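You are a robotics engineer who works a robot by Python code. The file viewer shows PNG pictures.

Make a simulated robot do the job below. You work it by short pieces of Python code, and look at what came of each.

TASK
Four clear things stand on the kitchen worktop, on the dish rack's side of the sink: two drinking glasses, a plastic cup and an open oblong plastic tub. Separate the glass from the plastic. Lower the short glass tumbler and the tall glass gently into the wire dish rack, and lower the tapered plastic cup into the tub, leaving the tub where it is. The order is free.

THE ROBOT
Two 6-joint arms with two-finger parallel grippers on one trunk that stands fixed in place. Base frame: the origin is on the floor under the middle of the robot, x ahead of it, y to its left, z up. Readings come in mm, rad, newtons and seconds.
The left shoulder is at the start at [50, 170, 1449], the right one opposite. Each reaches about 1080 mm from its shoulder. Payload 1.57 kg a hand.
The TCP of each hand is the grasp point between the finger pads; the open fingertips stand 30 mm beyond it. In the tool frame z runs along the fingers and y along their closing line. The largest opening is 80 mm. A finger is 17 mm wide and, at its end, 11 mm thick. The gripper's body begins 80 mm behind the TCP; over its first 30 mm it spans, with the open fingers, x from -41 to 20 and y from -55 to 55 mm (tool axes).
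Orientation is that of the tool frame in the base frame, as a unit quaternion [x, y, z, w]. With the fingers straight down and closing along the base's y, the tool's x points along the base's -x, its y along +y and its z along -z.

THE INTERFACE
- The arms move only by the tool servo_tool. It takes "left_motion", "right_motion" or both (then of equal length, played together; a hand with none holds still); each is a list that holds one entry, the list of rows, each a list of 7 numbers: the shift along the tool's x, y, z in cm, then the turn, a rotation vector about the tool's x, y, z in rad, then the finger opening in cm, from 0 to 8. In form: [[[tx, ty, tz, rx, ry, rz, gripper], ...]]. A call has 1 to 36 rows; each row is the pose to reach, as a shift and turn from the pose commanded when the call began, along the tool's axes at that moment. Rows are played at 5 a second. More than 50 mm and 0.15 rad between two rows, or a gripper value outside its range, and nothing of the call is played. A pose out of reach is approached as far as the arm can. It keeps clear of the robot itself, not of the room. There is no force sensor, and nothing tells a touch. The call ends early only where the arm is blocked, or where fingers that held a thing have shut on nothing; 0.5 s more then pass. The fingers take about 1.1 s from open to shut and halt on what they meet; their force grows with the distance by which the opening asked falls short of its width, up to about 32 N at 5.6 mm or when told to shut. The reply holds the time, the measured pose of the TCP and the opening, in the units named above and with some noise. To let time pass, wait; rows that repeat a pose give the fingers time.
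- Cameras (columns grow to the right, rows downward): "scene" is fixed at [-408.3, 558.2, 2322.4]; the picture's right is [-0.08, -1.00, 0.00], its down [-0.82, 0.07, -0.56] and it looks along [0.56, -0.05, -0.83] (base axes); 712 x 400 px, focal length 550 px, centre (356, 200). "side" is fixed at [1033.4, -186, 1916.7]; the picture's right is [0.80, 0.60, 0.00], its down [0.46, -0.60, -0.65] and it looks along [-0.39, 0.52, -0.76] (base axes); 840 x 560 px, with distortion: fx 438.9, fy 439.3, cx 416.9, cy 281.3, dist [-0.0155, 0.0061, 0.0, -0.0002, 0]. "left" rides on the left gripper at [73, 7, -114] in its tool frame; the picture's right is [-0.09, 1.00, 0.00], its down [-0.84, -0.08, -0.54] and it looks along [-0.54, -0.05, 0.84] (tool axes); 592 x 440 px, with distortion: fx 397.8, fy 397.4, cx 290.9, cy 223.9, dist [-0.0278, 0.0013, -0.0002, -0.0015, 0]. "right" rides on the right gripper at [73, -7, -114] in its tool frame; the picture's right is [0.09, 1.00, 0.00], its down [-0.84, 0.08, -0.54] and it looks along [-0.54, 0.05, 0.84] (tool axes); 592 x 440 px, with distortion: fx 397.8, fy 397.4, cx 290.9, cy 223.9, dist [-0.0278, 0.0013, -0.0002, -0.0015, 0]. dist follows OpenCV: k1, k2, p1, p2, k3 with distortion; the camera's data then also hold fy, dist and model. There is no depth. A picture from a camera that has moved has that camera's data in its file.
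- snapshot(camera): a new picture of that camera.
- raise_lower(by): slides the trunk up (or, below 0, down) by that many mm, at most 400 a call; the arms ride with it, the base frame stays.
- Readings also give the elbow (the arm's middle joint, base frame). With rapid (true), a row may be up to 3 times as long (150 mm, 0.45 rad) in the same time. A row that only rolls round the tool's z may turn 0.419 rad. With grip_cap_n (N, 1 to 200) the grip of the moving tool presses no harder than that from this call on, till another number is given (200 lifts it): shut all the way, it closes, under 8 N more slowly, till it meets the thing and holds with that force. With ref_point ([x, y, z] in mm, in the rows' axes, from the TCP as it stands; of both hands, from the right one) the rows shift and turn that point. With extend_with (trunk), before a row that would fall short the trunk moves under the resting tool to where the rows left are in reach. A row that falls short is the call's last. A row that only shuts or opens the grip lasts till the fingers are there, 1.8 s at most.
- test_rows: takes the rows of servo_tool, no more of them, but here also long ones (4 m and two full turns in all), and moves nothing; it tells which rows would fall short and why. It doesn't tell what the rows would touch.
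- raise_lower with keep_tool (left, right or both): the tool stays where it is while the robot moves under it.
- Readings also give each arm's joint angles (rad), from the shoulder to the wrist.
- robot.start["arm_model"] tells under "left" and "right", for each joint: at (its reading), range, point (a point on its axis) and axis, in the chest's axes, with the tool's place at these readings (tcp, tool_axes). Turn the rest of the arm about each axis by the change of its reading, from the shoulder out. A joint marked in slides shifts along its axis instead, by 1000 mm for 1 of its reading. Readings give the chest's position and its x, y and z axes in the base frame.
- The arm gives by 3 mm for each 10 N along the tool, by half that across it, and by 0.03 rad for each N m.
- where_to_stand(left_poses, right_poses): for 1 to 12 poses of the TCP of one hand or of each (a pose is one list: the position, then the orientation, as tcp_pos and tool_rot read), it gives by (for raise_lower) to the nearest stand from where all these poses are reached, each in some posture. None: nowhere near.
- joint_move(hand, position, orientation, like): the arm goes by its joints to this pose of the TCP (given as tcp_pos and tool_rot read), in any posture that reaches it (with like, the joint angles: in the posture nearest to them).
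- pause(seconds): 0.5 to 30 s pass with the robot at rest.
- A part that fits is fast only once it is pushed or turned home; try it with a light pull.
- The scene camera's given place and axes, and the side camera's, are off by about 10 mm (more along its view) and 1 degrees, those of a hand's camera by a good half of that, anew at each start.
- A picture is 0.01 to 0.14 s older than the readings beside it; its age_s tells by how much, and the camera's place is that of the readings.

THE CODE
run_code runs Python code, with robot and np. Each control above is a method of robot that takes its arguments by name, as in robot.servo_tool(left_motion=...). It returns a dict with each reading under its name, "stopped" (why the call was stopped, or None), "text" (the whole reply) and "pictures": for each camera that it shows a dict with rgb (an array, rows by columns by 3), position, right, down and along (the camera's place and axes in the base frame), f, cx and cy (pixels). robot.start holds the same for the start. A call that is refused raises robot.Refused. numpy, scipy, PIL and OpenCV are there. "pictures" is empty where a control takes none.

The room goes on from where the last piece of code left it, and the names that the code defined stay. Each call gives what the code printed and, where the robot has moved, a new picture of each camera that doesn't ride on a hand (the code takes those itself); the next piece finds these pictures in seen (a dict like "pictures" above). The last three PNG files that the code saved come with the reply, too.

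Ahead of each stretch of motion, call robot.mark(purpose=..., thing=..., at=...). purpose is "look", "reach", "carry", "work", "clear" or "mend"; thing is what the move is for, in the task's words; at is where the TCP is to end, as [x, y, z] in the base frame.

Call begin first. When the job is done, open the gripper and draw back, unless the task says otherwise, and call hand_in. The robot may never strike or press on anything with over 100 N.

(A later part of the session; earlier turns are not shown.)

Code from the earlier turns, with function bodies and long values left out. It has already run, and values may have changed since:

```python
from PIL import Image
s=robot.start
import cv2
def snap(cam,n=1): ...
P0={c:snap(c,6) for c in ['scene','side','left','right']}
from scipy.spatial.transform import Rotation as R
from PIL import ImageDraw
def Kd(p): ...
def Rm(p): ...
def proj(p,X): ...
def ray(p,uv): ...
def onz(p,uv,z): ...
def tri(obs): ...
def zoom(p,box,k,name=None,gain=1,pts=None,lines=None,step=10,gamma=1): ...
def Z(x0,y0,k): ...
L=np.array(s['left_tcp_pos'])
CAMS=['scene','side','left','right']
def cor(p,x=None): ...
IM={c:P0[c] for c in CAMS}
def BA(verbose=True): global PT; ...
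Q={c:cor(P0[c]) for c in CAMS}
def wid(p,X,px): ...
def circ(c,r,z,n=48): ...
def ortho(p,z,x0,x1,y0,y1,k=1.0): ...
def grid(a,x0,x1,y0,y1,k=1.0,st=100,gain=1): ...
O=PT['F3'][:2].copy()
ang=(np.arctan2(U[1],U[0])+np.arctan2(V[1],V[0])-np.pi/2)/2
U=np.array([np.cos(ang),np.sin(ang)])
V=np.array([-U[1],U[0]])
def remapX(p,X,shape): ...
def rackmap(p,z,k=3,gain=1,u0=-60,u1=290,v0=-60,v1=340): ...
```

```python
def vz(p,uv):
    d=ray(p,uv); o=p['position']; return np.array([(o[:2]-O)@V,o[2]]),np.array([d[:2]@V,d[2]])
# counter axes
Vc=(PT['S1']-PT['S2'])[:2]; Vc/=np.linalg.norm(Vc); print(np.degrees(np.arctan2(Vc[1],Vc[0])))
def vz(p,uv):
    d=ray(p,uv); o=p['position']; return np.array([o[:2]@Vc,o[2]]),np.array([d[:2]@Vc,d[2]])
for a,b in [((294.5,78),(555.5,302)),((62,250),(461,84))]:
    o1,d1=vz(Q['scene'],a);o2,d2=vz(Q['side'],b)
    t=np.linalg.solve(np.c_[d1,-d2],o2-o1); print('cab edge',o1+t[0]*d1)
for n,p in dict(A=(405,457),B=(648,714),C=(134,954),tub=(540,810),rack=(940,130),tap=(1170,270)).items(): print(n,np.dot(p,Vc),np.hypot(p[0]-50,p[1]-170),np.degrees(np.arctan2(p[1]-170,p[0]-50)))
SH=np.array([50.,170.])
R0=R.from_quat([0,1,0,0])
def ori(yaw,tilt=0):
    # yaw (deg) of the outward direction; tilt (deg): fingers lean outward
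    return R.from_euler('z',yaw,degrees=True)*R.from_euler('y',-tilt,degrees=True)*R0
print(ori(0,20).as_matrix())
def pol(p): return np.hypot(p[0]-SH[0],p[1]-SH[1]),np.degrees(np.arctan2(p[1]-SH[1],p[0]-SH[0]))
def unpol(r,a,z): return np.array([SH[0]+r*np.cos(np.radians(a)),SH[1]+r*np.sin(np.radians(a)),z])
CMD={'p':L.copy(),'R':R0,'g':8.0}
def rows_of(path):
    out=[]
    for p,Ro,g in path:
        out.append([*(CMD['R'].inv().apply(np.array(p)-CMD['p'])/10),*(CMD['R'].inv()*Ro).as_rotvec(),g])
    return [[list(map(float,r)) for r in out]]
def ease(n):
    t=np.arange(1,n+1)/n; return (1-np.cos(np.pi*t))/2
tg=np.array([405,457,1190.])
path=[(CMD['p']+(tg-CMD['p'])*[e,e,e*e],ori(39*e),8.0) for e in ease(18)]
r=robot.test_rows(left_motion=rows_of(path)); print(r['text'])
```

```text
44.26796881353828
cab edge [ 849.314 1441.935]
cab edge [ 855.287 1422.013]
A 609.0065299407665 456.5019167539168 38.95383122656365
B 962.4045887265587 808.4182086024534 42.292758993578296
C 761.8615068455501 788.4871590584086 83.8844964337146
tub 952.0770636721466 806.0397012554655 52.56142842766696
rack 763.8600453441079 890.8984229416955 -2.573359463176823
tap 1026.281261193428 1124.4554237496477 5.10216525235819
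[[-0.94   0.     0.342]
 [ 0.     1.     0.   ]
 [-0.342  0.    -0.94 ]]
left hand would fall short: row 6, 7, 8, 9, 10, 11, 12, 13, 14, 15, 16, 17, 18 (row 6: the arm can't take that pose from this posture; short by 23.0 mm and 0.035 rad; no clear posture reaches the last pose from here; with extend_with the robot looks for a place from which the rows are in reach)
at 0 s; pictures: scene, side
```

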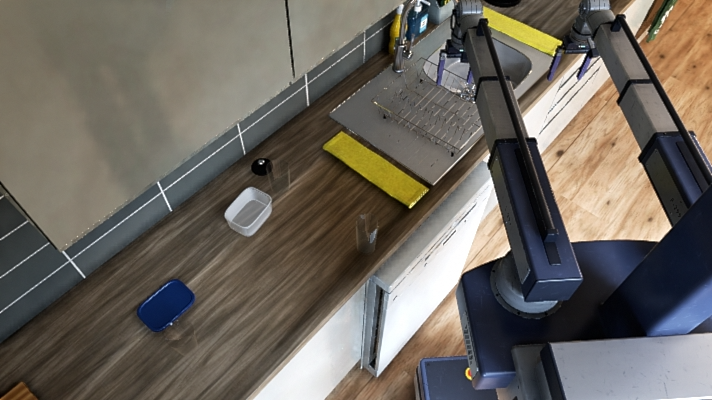

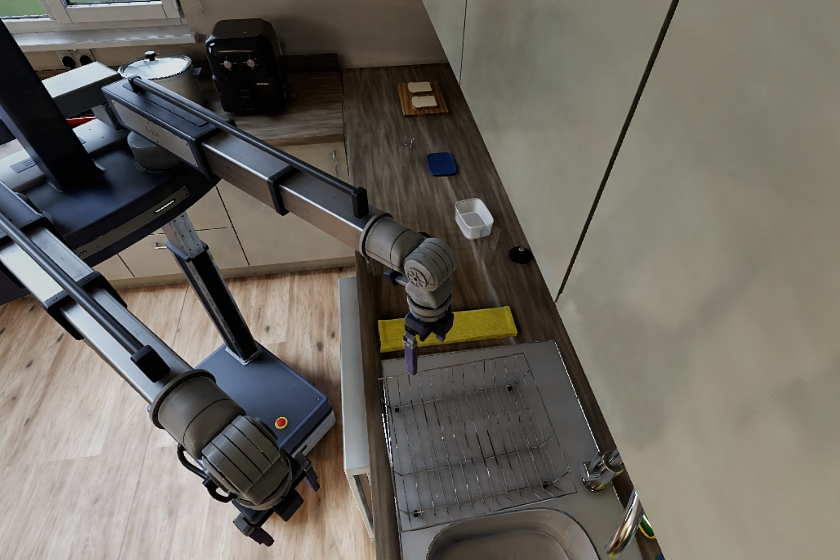

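```python
def T(path,label=''):
    r=robot.test_rows(left_motion=rows_of(path)); print(label,':',r['text']); return r
p0=CMD['p']
T([(p0+[0,0,-d],R0,8.) for d in (2,5,10,20,40,60,80,100,150,200)],'down')
T([(p0+[-d,0,0],R0,8.) for d in range(20,400,20)],'in')
T([(p0+[d,0,0],R0,8.) for d in range(20,200,20)],'out')
T([(unpol(744,a,p0[2]),ori(a),8.) for a in range(3,100,3)],'swing')
T([(p0+(np.array([405,457,p0[2]])-p0)*e,ori(39*e),8.0) for e in ease(18)],'flat')
for z in (1190,1100,1030):
    print(robot.where_to_stand(left_poses=[[405,457,z,*ori(39).as_quat()]])['text'])
```

```text
down : left hand would fall short: row 2, 3, 4, 5, 6, 7, 8, 9, 10 (row 2: the arm can't take that pose from this posture; short by 5.0 mm and 0.0 rad; the last pose is in reach with the trunk moved by -200.0 mm; with extend_with the robot looks for a place from which the rows are in reach)
in : left hand would fall short: row 17, 18, 19 (row 17: joint 2, 3 at its end (1 is at the shoulder); short by 4.0 mm and 0.0 rad; no clear posture reaches the last pose from here; with extend_with the robot looks for a place from which the rows are in reach)
out : left hand would fall short: row 7, 8, 9 (row 7: joint 2, 3 at its end (1 is at the shoulder); short by 10.0 mm and 0.0 rad; no clear posture reaches the last pose from here; with extend_with the robot looks for a place from which the rows are in reach)
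swing : left hand would fall short: row 16 (row 16: the arm can't take that pose from this posture; short by 10.0 mm and 0.017 rad; another posture of the arm reaches the last pose; with extend_with the robot looks for a place from which the rows are in reach)
flat : every row is in reach
by: None
by: None
by: -200.0
at 0 s; pictures: scene, side
```

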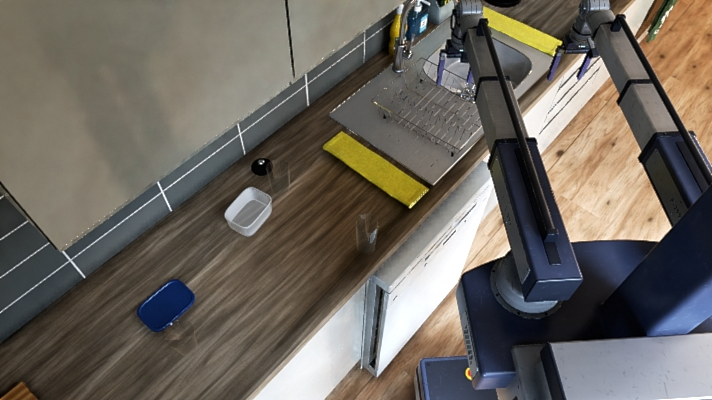

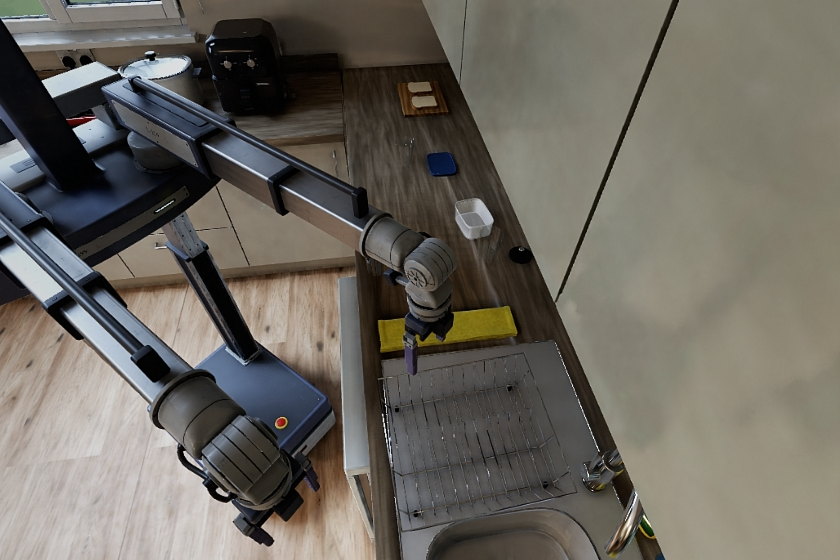

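```python
print(P0['left']['read'])
ps=[robot.snapshot(camera='left')['pictures']['left'] for i in range(6)]
for p in ps: print(p['position'],p['along'],p['right'])
print(P0['left']['position'],s['pictures']['left']['position'])
SH=np.array([49.5,170.])
J={'a':0.,'rw':743.,'tilt':0.,'roll':0.,'zw':1448.}
def fk(j):
    Ro=ori(j['a'],j['tilt'])*R.from_euler('z',j['roll'],degrees=True)
    return unpol(j['rw'],j['a'],j['zw'])+Ro.apply([0,0,220.]),Ro
CMD['p'],CMD['R']=fk(J)
def wline(j0,j1,n,g0=8.,g1=8.):
    w0=unpol(j0['rw'],j0['a'],0);w1=unpol(j1['rw'],j1['a'],0);out=[]
    for e in ease(n):
        rw,a=pol(w0+(w1-w0)*e)
        j=dict(j0,rw=rw,a=a,tilt=j0['tilt']+(j1['tilt']-j0['tilt'])*e,roll=j0['roll']+(j1['roll']-j0['roll'])*e)
        out.append((*fk(j),g0+(g1-g0)*e))
    return out
rC,aC=pol((134,954))
J1=dict(J,a=aC,tilt=40.,rw=rC-100-220*np.sin(np.radians(40)))
path=wline(J,J1,32)
print(path[-1][0],max(np.linalg.norm(a[0]-b[0]) for a,b in zip(path,path[1:])))
T(path)
# wrist size check
W=unpol(743,0,1448)
ls=[]
t=np.linspace(0,2*np.pi,40)
for dy in(-40,40): ls.append(proj(Q['side'],np.c_[W[0]+50*np.cos(t),np.full(40,W[1]+dy),W[2]+50*np.sin(t)]))
cam=P0['left']['position']
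zoom(Q['side'],(320,170,480,390),6,'a.png',gain=1.5,lines=ls,pts=proj(Q['side'],[cam]))
```

```text
{'stopped': None, 'text': 'taken', 'taken': ''}
[ 721.6  176.5 1341.6] [ 0.54  -0.051 -0.84 ] [ 0.092  0.996 -0.001]
[ 721.6  176.5 1341.6] [ 0.54  -0.051 -0.84 ] [ 0.092  0.996 -0.001]
[ 721.6  176.5 1341.6] [ 0.54  -0.051 -0.84 ] [ 0.092  0.996 -0.001]
[ 721.6  176.5 1341.6] [ 0.54  -0.051 -0.84 ] [ 0.092  0.996 -0.001]
[ 721.6  176.5 1341.6] [ 0.54  -0.051 -0.84 ] [ 0.092  0.996 -0.001]
[ 721.6  176.5 1341.6] [ 0.54  -0.051 -0.84 ] [ 0.092  0.996 -0.001]
[ 721.6  176.5 1341.6] [ 721.6  176.5 1341.6]
[ 123.284  854.576 1279.47 ] 49.92063631964712
 : left hand would fall short: row 16 (row 16: the arm can't take that pose from this posture; short by 12.0 mm and 0.017 rad; another posture of the arm reaches the last pose; with extend_with the robot looks for a place from which the rows are in reach)
at 0 s; pictures: scene, side, a.png
```

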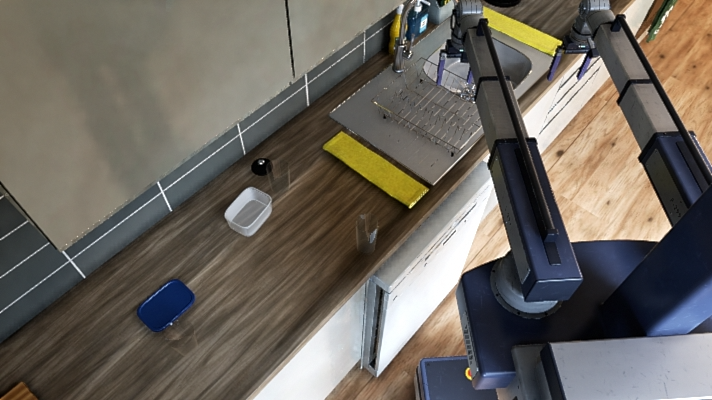

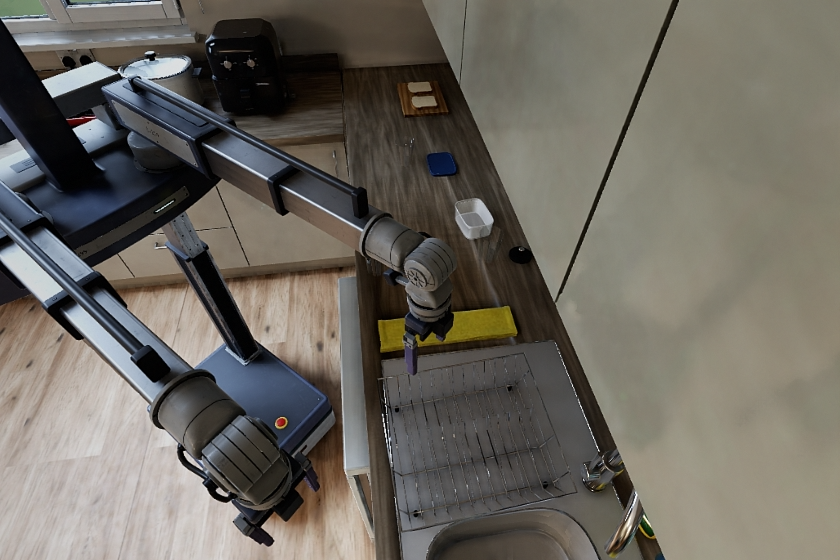

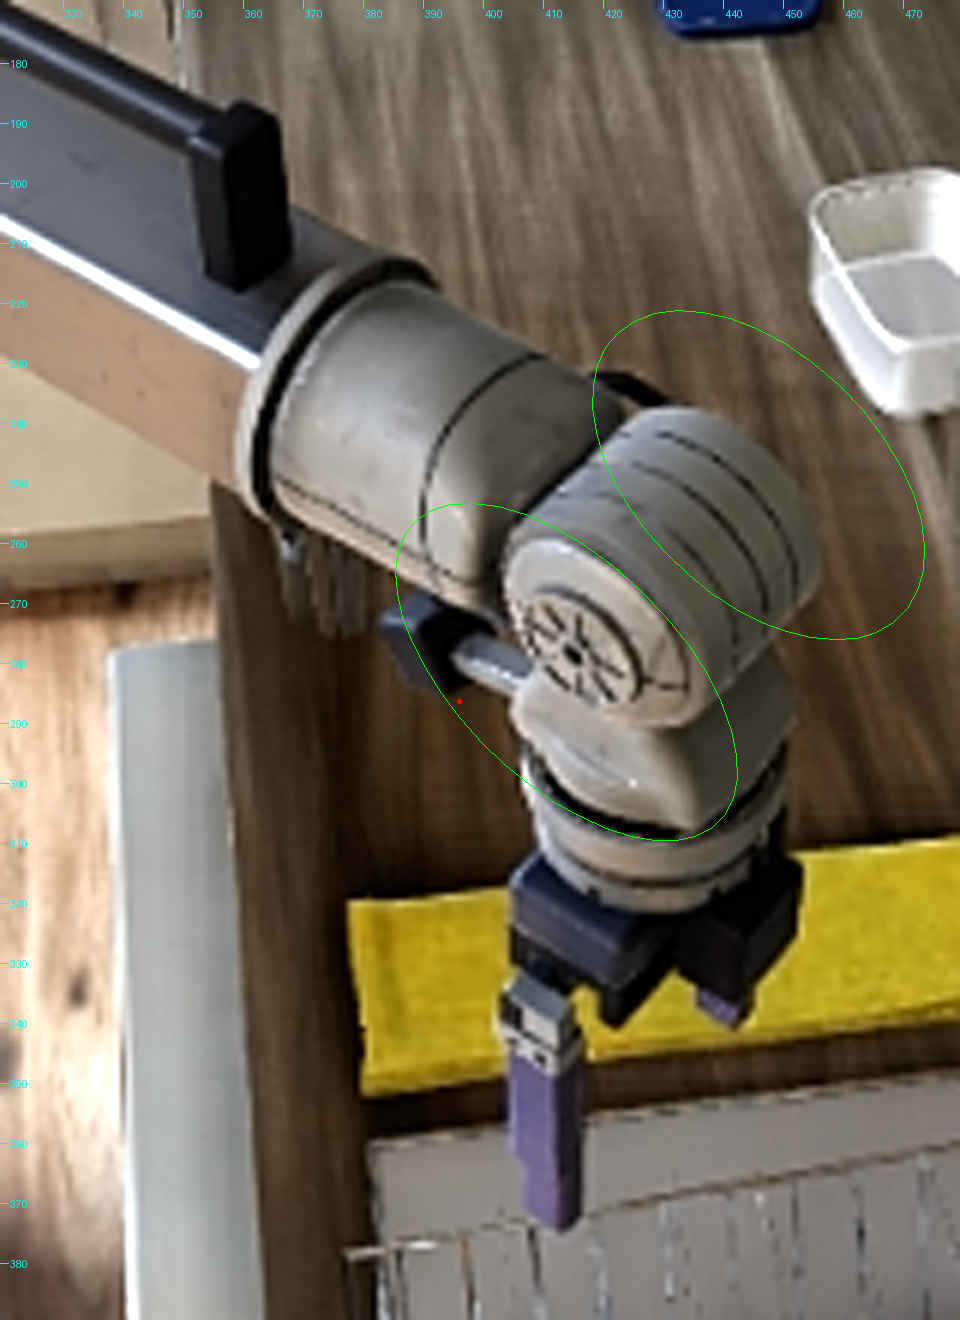

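```python
for n in (30,33,34,36):
    T(wline(J,J1,n),n)
for dz in (-1,-.5,.5,1):
    pa=wline(J,J1,34); T([(p+[0,0,dz*e],Ro,g) for (p,Ro,g),e in zip(pa,ease(34))],dz)
```

```text
30 : every row is in reach
33 : every row is in reach
34 : every row is in reach
36 : every row is in reach
-1 : every row is in reach
-0.5 : every row is in reach
0.5 : left hand would fall short: row 16 (row 16: the arm can't take that pose from this posture; short by 11.0 mm and 0.017 rad; another posture of the arm reaches the last pose; with extend_with the robot looks for a place from which the rows are in reach)
1 : left hand would fall short: row 16, 25, 26 (row 16: the arm can't take that pose from this posture; short by 22.0 mm and 0.035 rad; another posture of the arm reaches the last pose; with extend_with the robot looks for a place from which the rows are in reach)
at 0 s; pictures: scene, side
```

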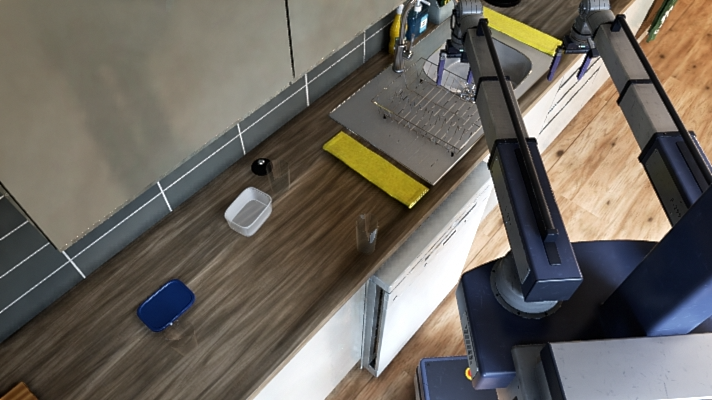

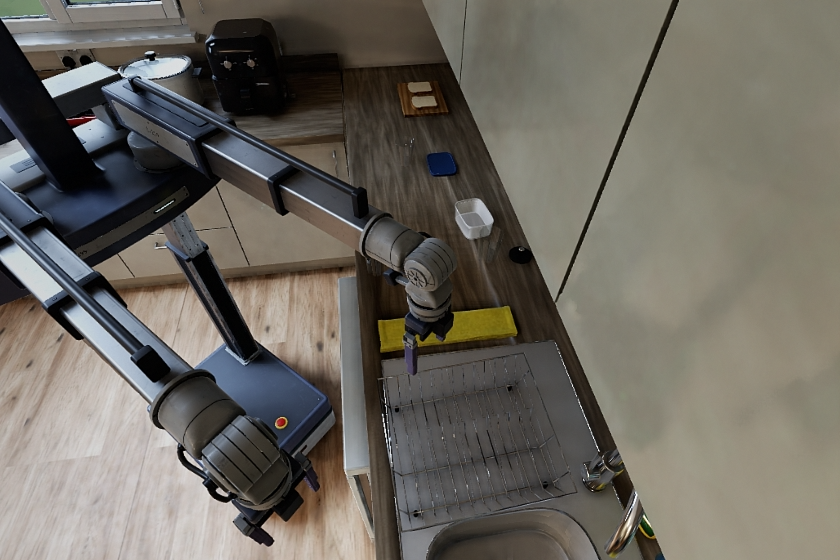

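```python
def adj(pa,dz):
    d=np.cumsum([np.linalg.norm(b-a) for a,b in zip([CMD['p']]+[x[0] for x in pa],[x[0] for x in pa])]); d=d/max(d[-1],1e-6)
    return [(p+[0,0,dz*e],Ro,g) for (p,Ro,g),e in zip(pa,d)]
def ok(pa): return 'every row' in robot.test_rows(left_motion=rows_of(pa))['text']
pa=wline(J,J1,34)
res={dz:ok(adj(pa,dz)) for dz in np.arange(-5,3.1,.5)}
print(res)
good=[d for d in res if res[d]]; dz=good[len(good)//2]; print(dz)
LOG=[]
def go(pa,dz=0,**kw):
    r=robot.servo_tool(left_motion=rows_of(adj(pa,dz)),**kw)
    CMD['p'],CMD['R'],CMD['g']=pa[-1]
    LOG.append(r); print(r['text']); print('cmd',CMD['p'],'rot err',(R.from_quat(r['left_tool_rot'])*CMD['R'].inv()).as_rotvec(),r['stopped']); return r
robot.mark(purpose='reach',thing='tapered plastic cup',at=[134,954,978])
r=go(pa,dz); J=J1
```

```text
{np.float64(-5.0): False, np.float64(-4.5): False, np.float64(-4.0): False, np.float64(-3.5): False, np.float64(-3.0): True, np.float64(-2.5): True, np.float64(-2.0): True, np.float64(-1.5): True, np.float64(-1.0): True, np.float64(-0.5): True, np.float64(0.0): True, np.float64(0.5): False, np.float64(1.0): False, np.float64(1.5): False, np.float64(2.0): False, np.float64(2.5): False, np.float64(3.0): False}
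-1.5
clock: 7.2
left_tcp_pos: [122.7, 855.8, 1277.9]
left_tool_rot: [-0.629, 0.699, 0.227, 0.254]
left_finger_gap: 80.1
left_joint angles: [1.466, 0.0, 0.077, 0.07, 0.003, -0.874, -0.002]
left_elbow: [94.0, 614.2, 1449.5]
right_tcp_pos: [791.7, -170.5, 1228.7]
right_tool_rot: [0.001, 1.0, 0.0, -0.001]
right_finger_gap: 79.9
right_joint angles: [0.0, 0.0, 0.148, 0.194, 0.0, -1.573, 0.0]
right_elbow: [695.2, -170.5, 1448.8]
left joints allow a turn about the tool's z of: [2.967, -2.967]
trunk travel left (down, up): [-954.0, 16.0]
chest position: [0.1, 1.3, 1447.9]
chest axes: [[1.0, 0.0, -0.0001], [0.0, 1.0, -0.0008], [0.0001, 0.0008, 1.0]]
cmd [ 123.284  854.576 1279.47 ] rot err [-0.003 -0.002  0.001] None
at 7 s; pictures: scene, side
```

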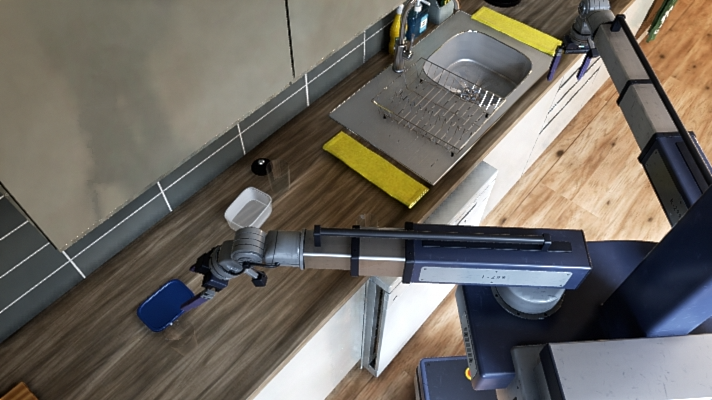

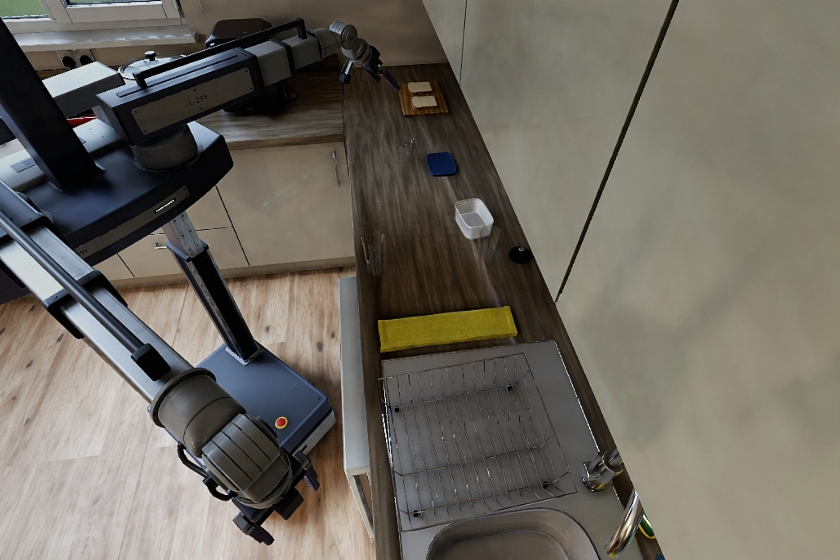

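```python
def shot(tag,cams=('left',),n=3):
    for c in cams:
        p=snap(c,n); p['cam']=c; IM[c+tag]=p
shot('1',('left','scene','side'))
for uv in [(457,290),(475,387),(465,272),(600,240)]:
    X=onz(Q['scene'],uv,1300); print(X,X[:2]@Vc)
for uv in [(250,398),(365,280),(490,152),(580,55)]:
    X=onz(Q['scene'],uv,900); print('edge',X,X[:2]@Vc)
q=cor(IM['left1'])
zoom(q,(0,0,592,440),2,'a.png',step=50,lines=[proj(q,circ((134,954),38,1014)),proj(q,circ((134,954),24,916))],pts=proj(q,[PT['lid']]))
q=cor(IM['side1'])
a=zoom(q,(350,220,400,285),12,gain=2.5);b=zoom(q,(350,220,400,285),12,gain=2.5,lines=[proj(q,circ((405,457),30,1058)),proj(q,circ((405,457),25,918))])
im=Image.new('RGB',(1200,780));im.paste(a,(0,0));im.paste(b,(600,0));im.save('b.png')
```

```text
[  71.389  304.336 1300.   ] 263.55141440371807
[-128.365  305.879 1300.   ] 121.5877848554551
[ 111.849  279.849 1300.   ] 275.4323174565949
[ 170.94   -34.919 1300.   ] 98.03331255952929
edge [ -6.737 787.48  900.   ] 544.8483666881511
edge [306.967 467.124 900.   ] 545.8740072381818
edge [763.794  -0.316 900.   ] 546.7193738285392
edge [1236.493 -464.037  900.   ] 561.5268619423945
at 7 s; pictures: a.png, b.png
```

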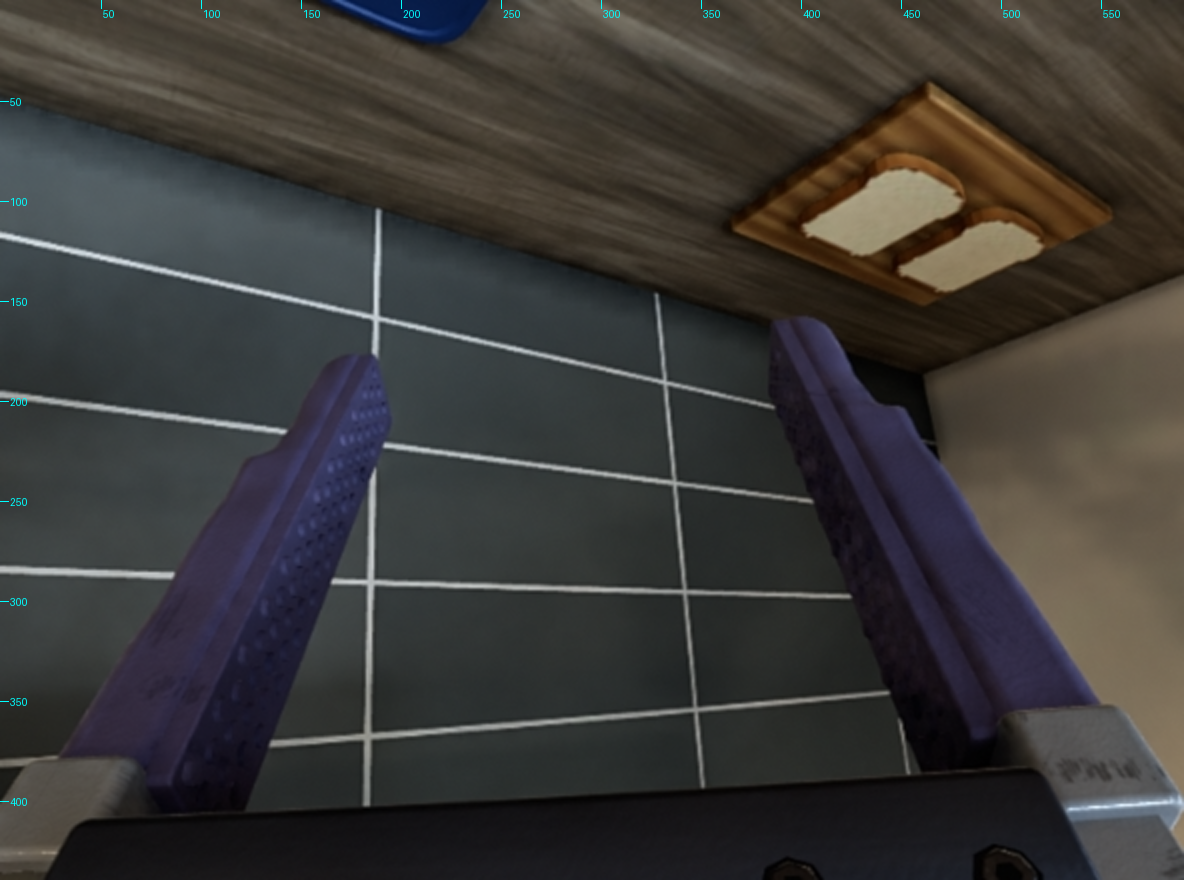

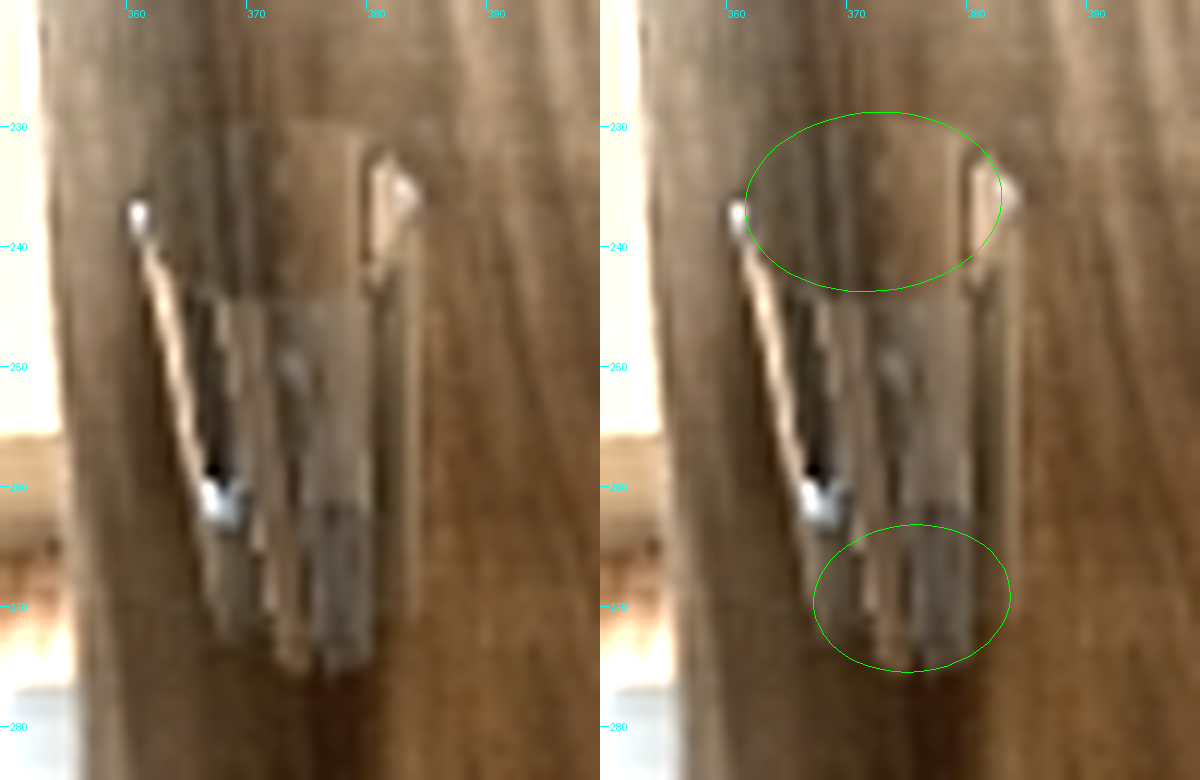

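```python
def lift(by):
    r=robot.raise_lower(by=float(by)); LOG.append(r)
    J['zw']+=by; CMD['p']=CMD['p']+[0,0,by]
    print({k:r[k] for k in ('clock','left_tcp_pos','left_tool_rot','left_finger_gap','left_joint angles','right_tcp_pos','chest position','stopped')},'cmd',CMD['p']); return r
r=lift(-215); print(r['text'])
shot('2',('left','scene','side'),4)
q=cor(IM['left2'])
zoom(q,(0,0,592,440),2,'a.png',step=50,gain=1.3,lines=[proj(q,circ((134,954),38,1014)),proj(q,circ((134,954),24,916))],pts=proj(q,[PT['lid']]))
zoom(q,(180,0,400,240),5,'b.png',gain=1.8)
```

```text
{'clock': 10.0, 'left_tcp_pos': [123.0, 855.0, 1064.5], 'left_tool_rot': [-0.629, 0.698, 0.229, 0.254], 'left_finger_gap': 80.1, 'left_joint angles': [1.466, 0.0, 0.077, 0.07, 0.002, -0.871, -0.002], 'right_tcp_pos': [793.7, -168.9, 1013.4], 'chest position': [0.7, 0.7, 1232.9], 'stopped': None} cmd [ 123.284  854.576 1064.47 ]
clock: 10.0
left_tcp_pos: [123.0, 855.0, 1064.5]
left_tool_rot: [-0.629, 0.698, 0.229, 0.254]
left_finger_gap: 80.1
left_joint angles: [1.466, 0.0, 0.077, 0.07, 0.002, -0.871, -0.002]
left_elbow: [98.1, 614.0, 1233.4]
right_tcp_pos: [793.7, -168.9, 1013.4]
right_tool_rot: [0.001, 1.0, 0.0, -0.001]
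right_finger_gap: 79.9
right_joint angles: [0.0, 0.0, 0.148, 0.194, 0.0, -1.573, 0.0]
right_elbow: [691.9, -169.1, 1235.4]
trunk travel left (down, up): [-739.0, 231.0]
chest position: [0.7, 0.7, 1232.9]
chest axes: [[1.0, 0.0, -0.0001], [0.0, 1.0, -0.0008], [0.0001, 0.0008, 1.0]]
at 10 s; pictures: scene, side, a.png, b.png
```

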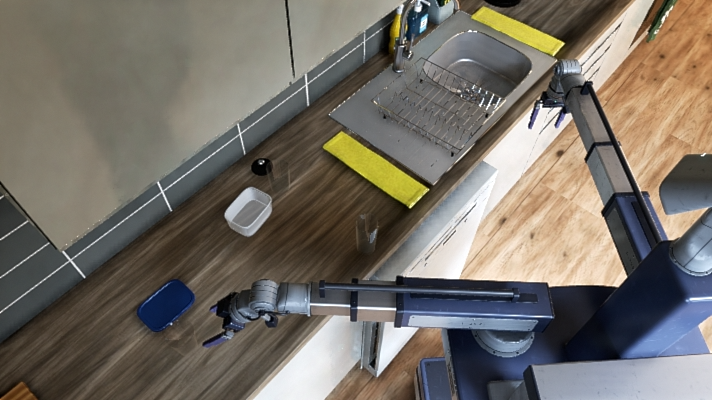

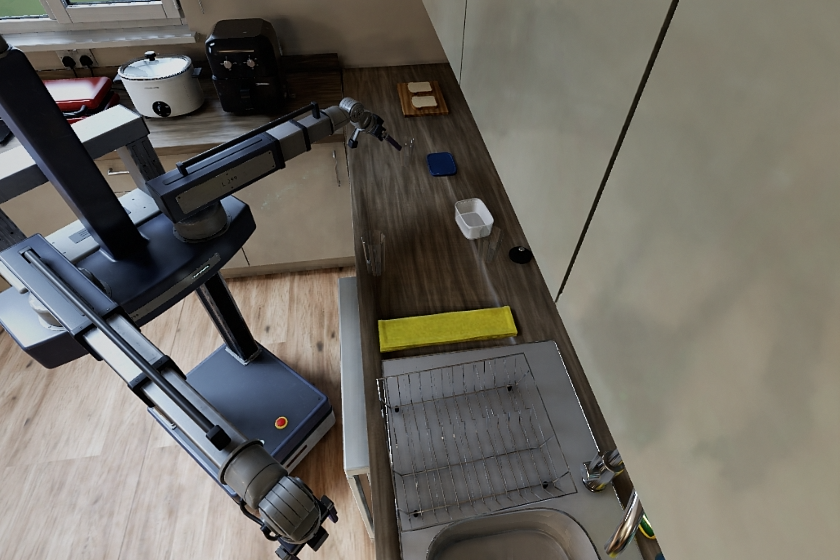

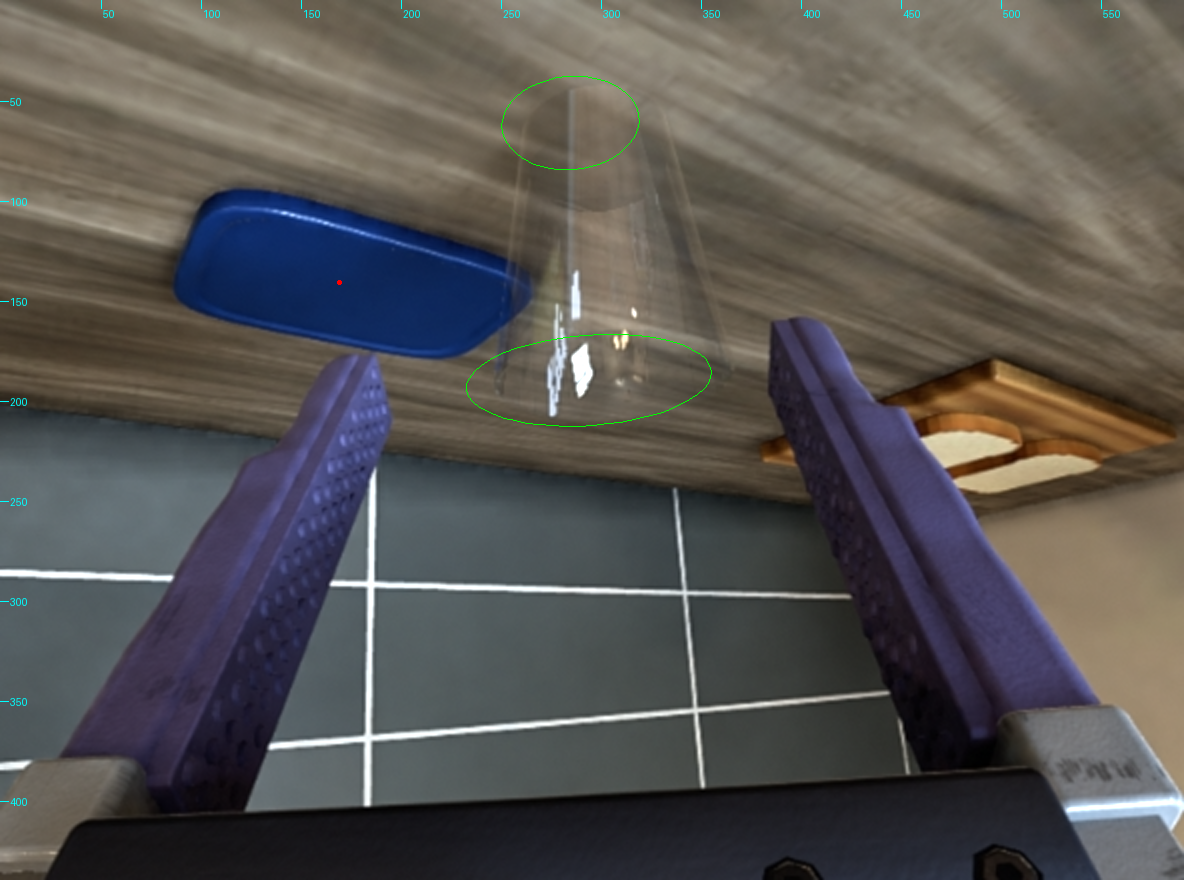

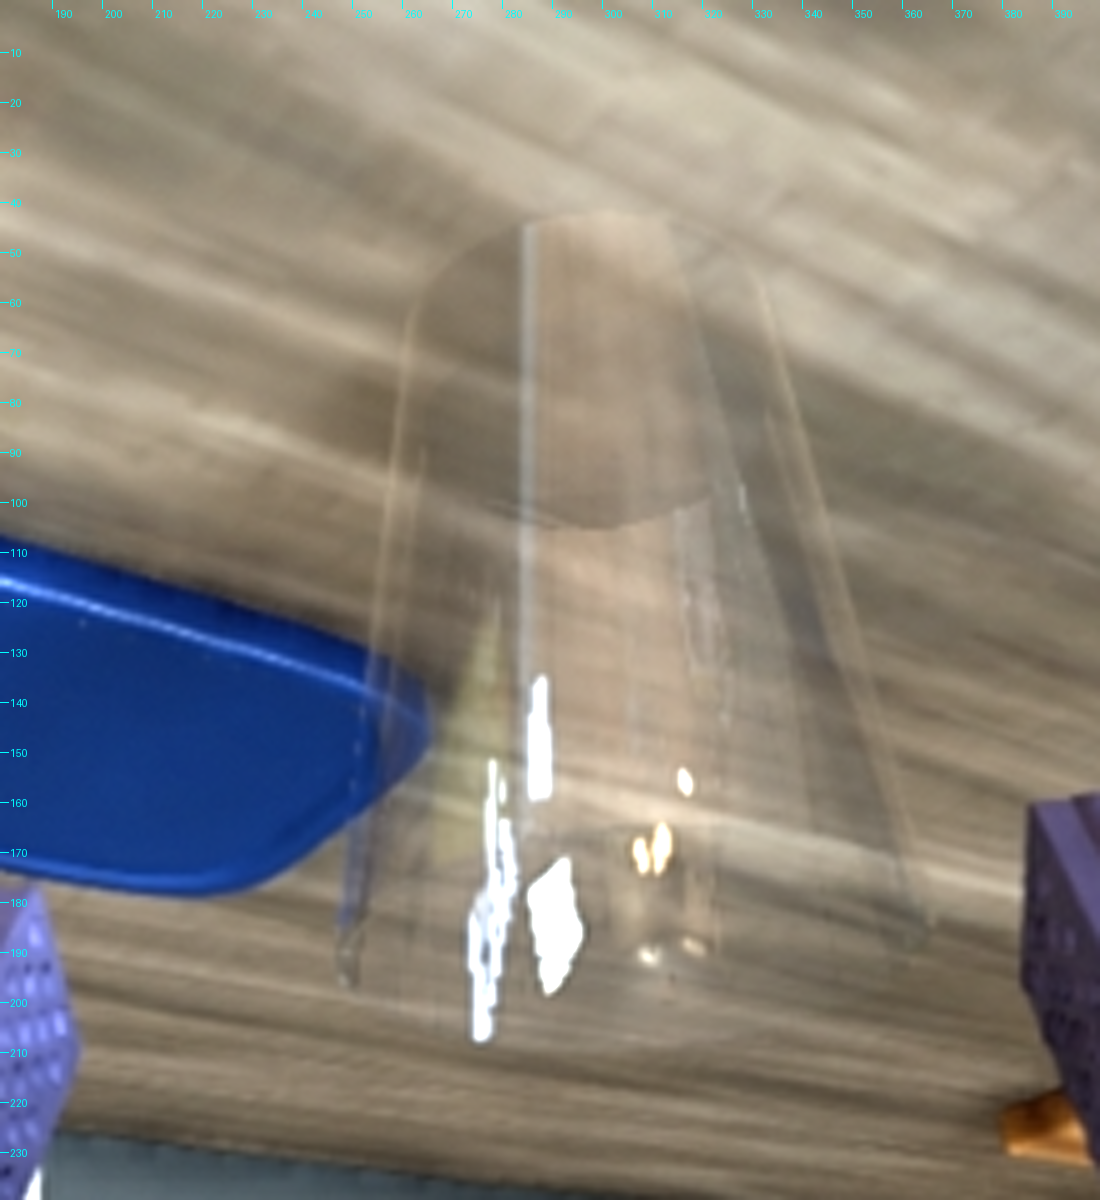

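```python
shot('2',('left','scene','side'),16)
def enh(p,box,k,name=None,sig=12,g=4,lines=None,flip=False,step=10):
    a=p['avg']; b=cv2.GaussianBlur(a,(0,0),sig)
    e=np.clip(128+g*(a-b)/(b.mean(2,keepdims=True)+10)*80,0,255)
    im=zoom(dict(avg=e),box,k,lines=lines,step=step)
    if flip: im=im.rotate(180)
    if name: im.save(name)
    return im
enh(IM['left2'],(220,20,390,230),6,'a.png',g=6)
im=Image.new('RGB',(1500,1300))
for i,(c,box) in enumerate([('scene2',(252,148,302,208)),('scene2',(155,308,205,368)),('scene2',(342,203,392,263)),('side2',(465,215,515,275)),('side2',(380,120,430,180)),('side2',(348,222,398,282))]):
    im.paste(enh(IM[c],box,10,sig=6,g=4),(500*(i%3),620*(i//3)))
im.save('b.png')
```

```text
at 10 s; pictures: a.png, b.png
```

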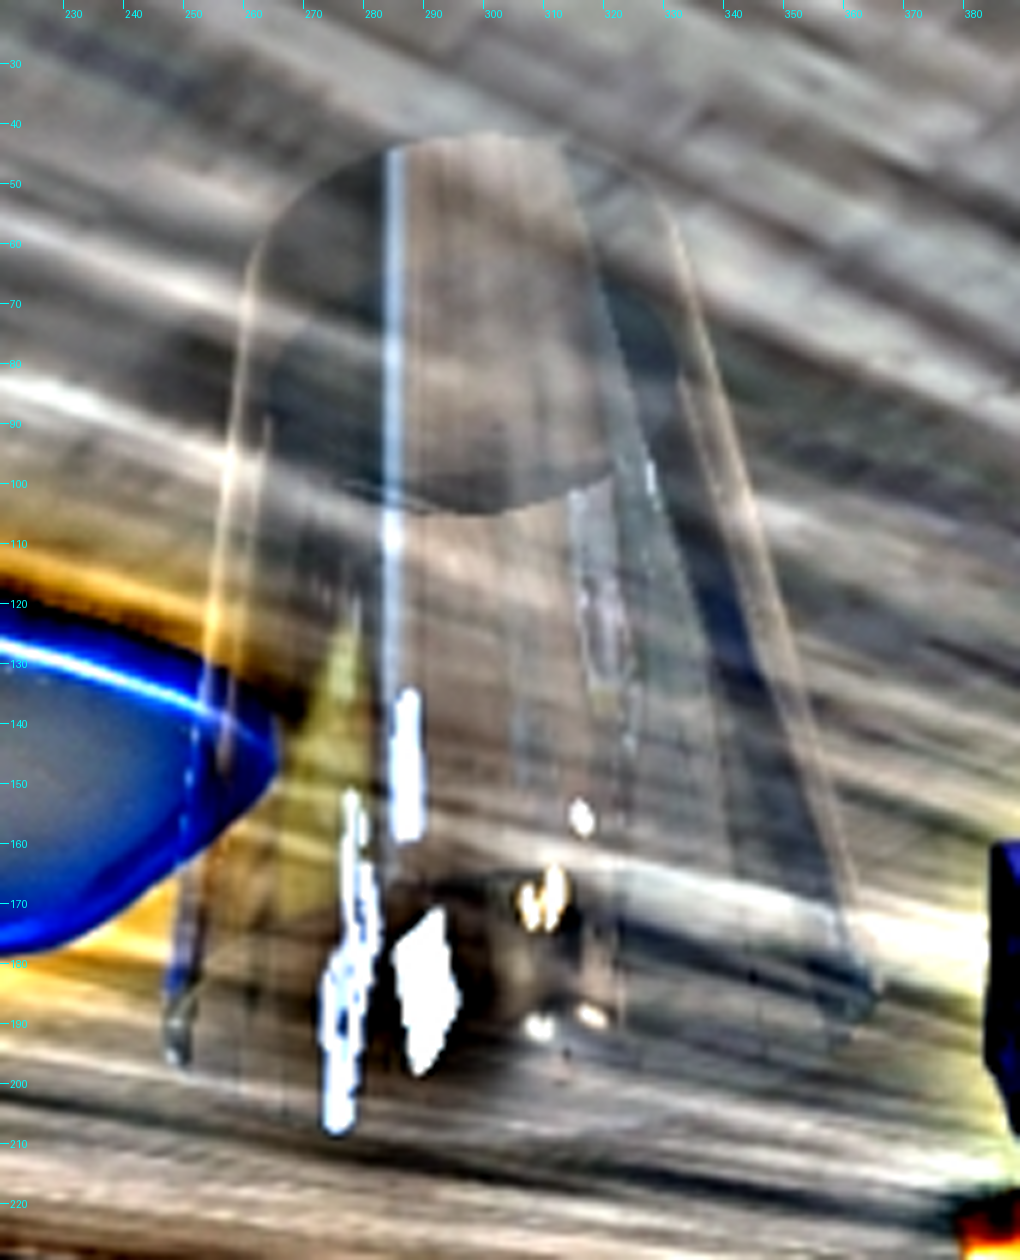

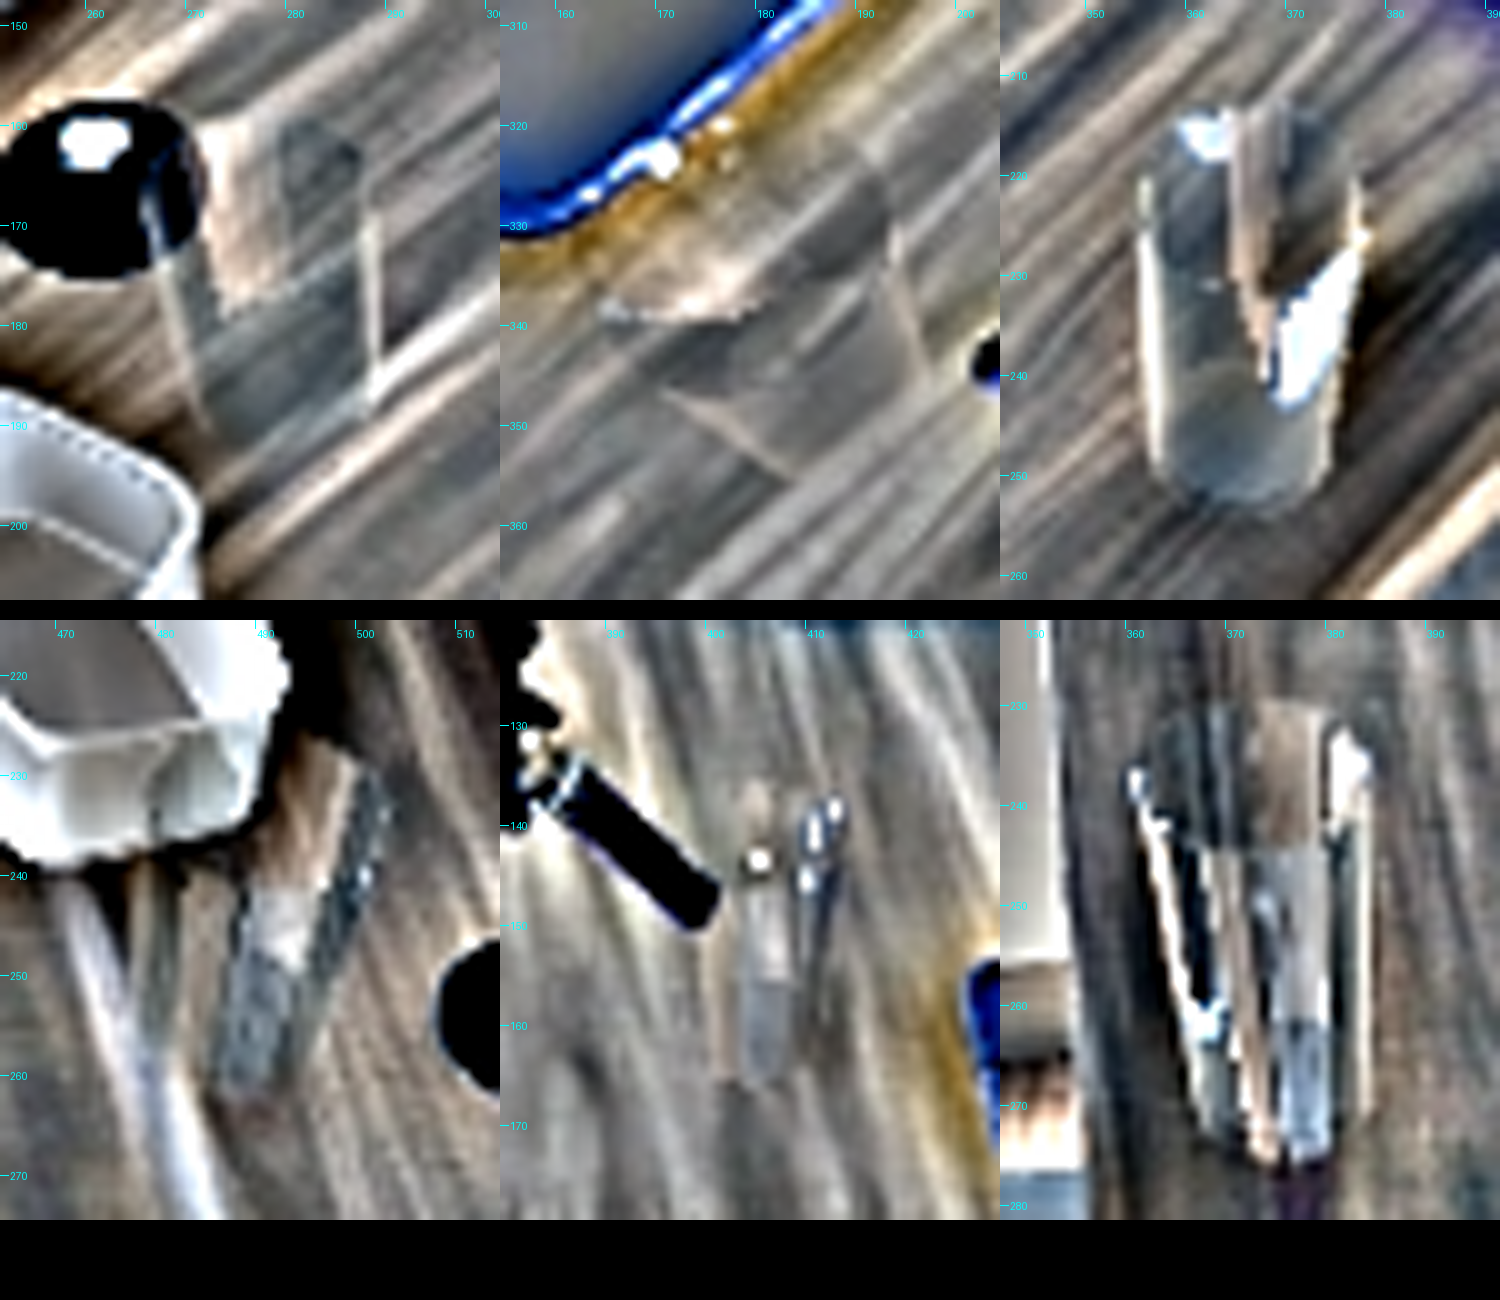

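```python
im=Image.new('RGB',(1500,1400))
im.paste(zoom(IM['left1'],(355,30,570,165),4,gain=1.5,step=20),(0,0))
im.paste(zoom(IM['left2'],(372,165,592,265),4,gain=1.5,step=20),(0,550))
im.paste(zoom(IM['side2'],(385,70,460,160),8,gain=2),(900,0))
im.paste(zoom(IM['scene2'],(50,240,100,290),8,gain=1.3),(0,960))
im.paste(zoom(IM['scene2'],(0,360,50,400),8,gain=1.5),(420,960))
im.paste(zoom(IM['scene2'],(190,290,260,360),8,gain=1.5),(900,760))
im.save('a.png')
def tip(r,sg): return np.array(r['left_tcp_pos'])+R.from_quat(r['left_tool_rot']).apply([0,45.5*sg,30])
for r in LOG:
    for sg in(1,-1): print(sg,proj(Q['scene'],tip(r,sg)),proj(Q['side'],tip(r,sg)))
im=Image.new('RGB',(1300,700))
im.paste(zoom(IM['scene1'],(160,250,240,335),8,gain=1.7),(0,0))
im.paste(zoom(IM['side1'],(350,40,430,120),8,gain=2.5),(650,0))
im.save('b.png')
```

```text
1 [[183.033 312.27 ]] [[375.841  77.86 ]]
-1 [[191.891 273.562]] [[395.827  87.016]]
1 [[204.927 347.894]] [[379.445 136.486]]
-1 [[211.78  312.765]] [[397.49  146.236]]
at 10 s; pictures: a.png, b.png
```

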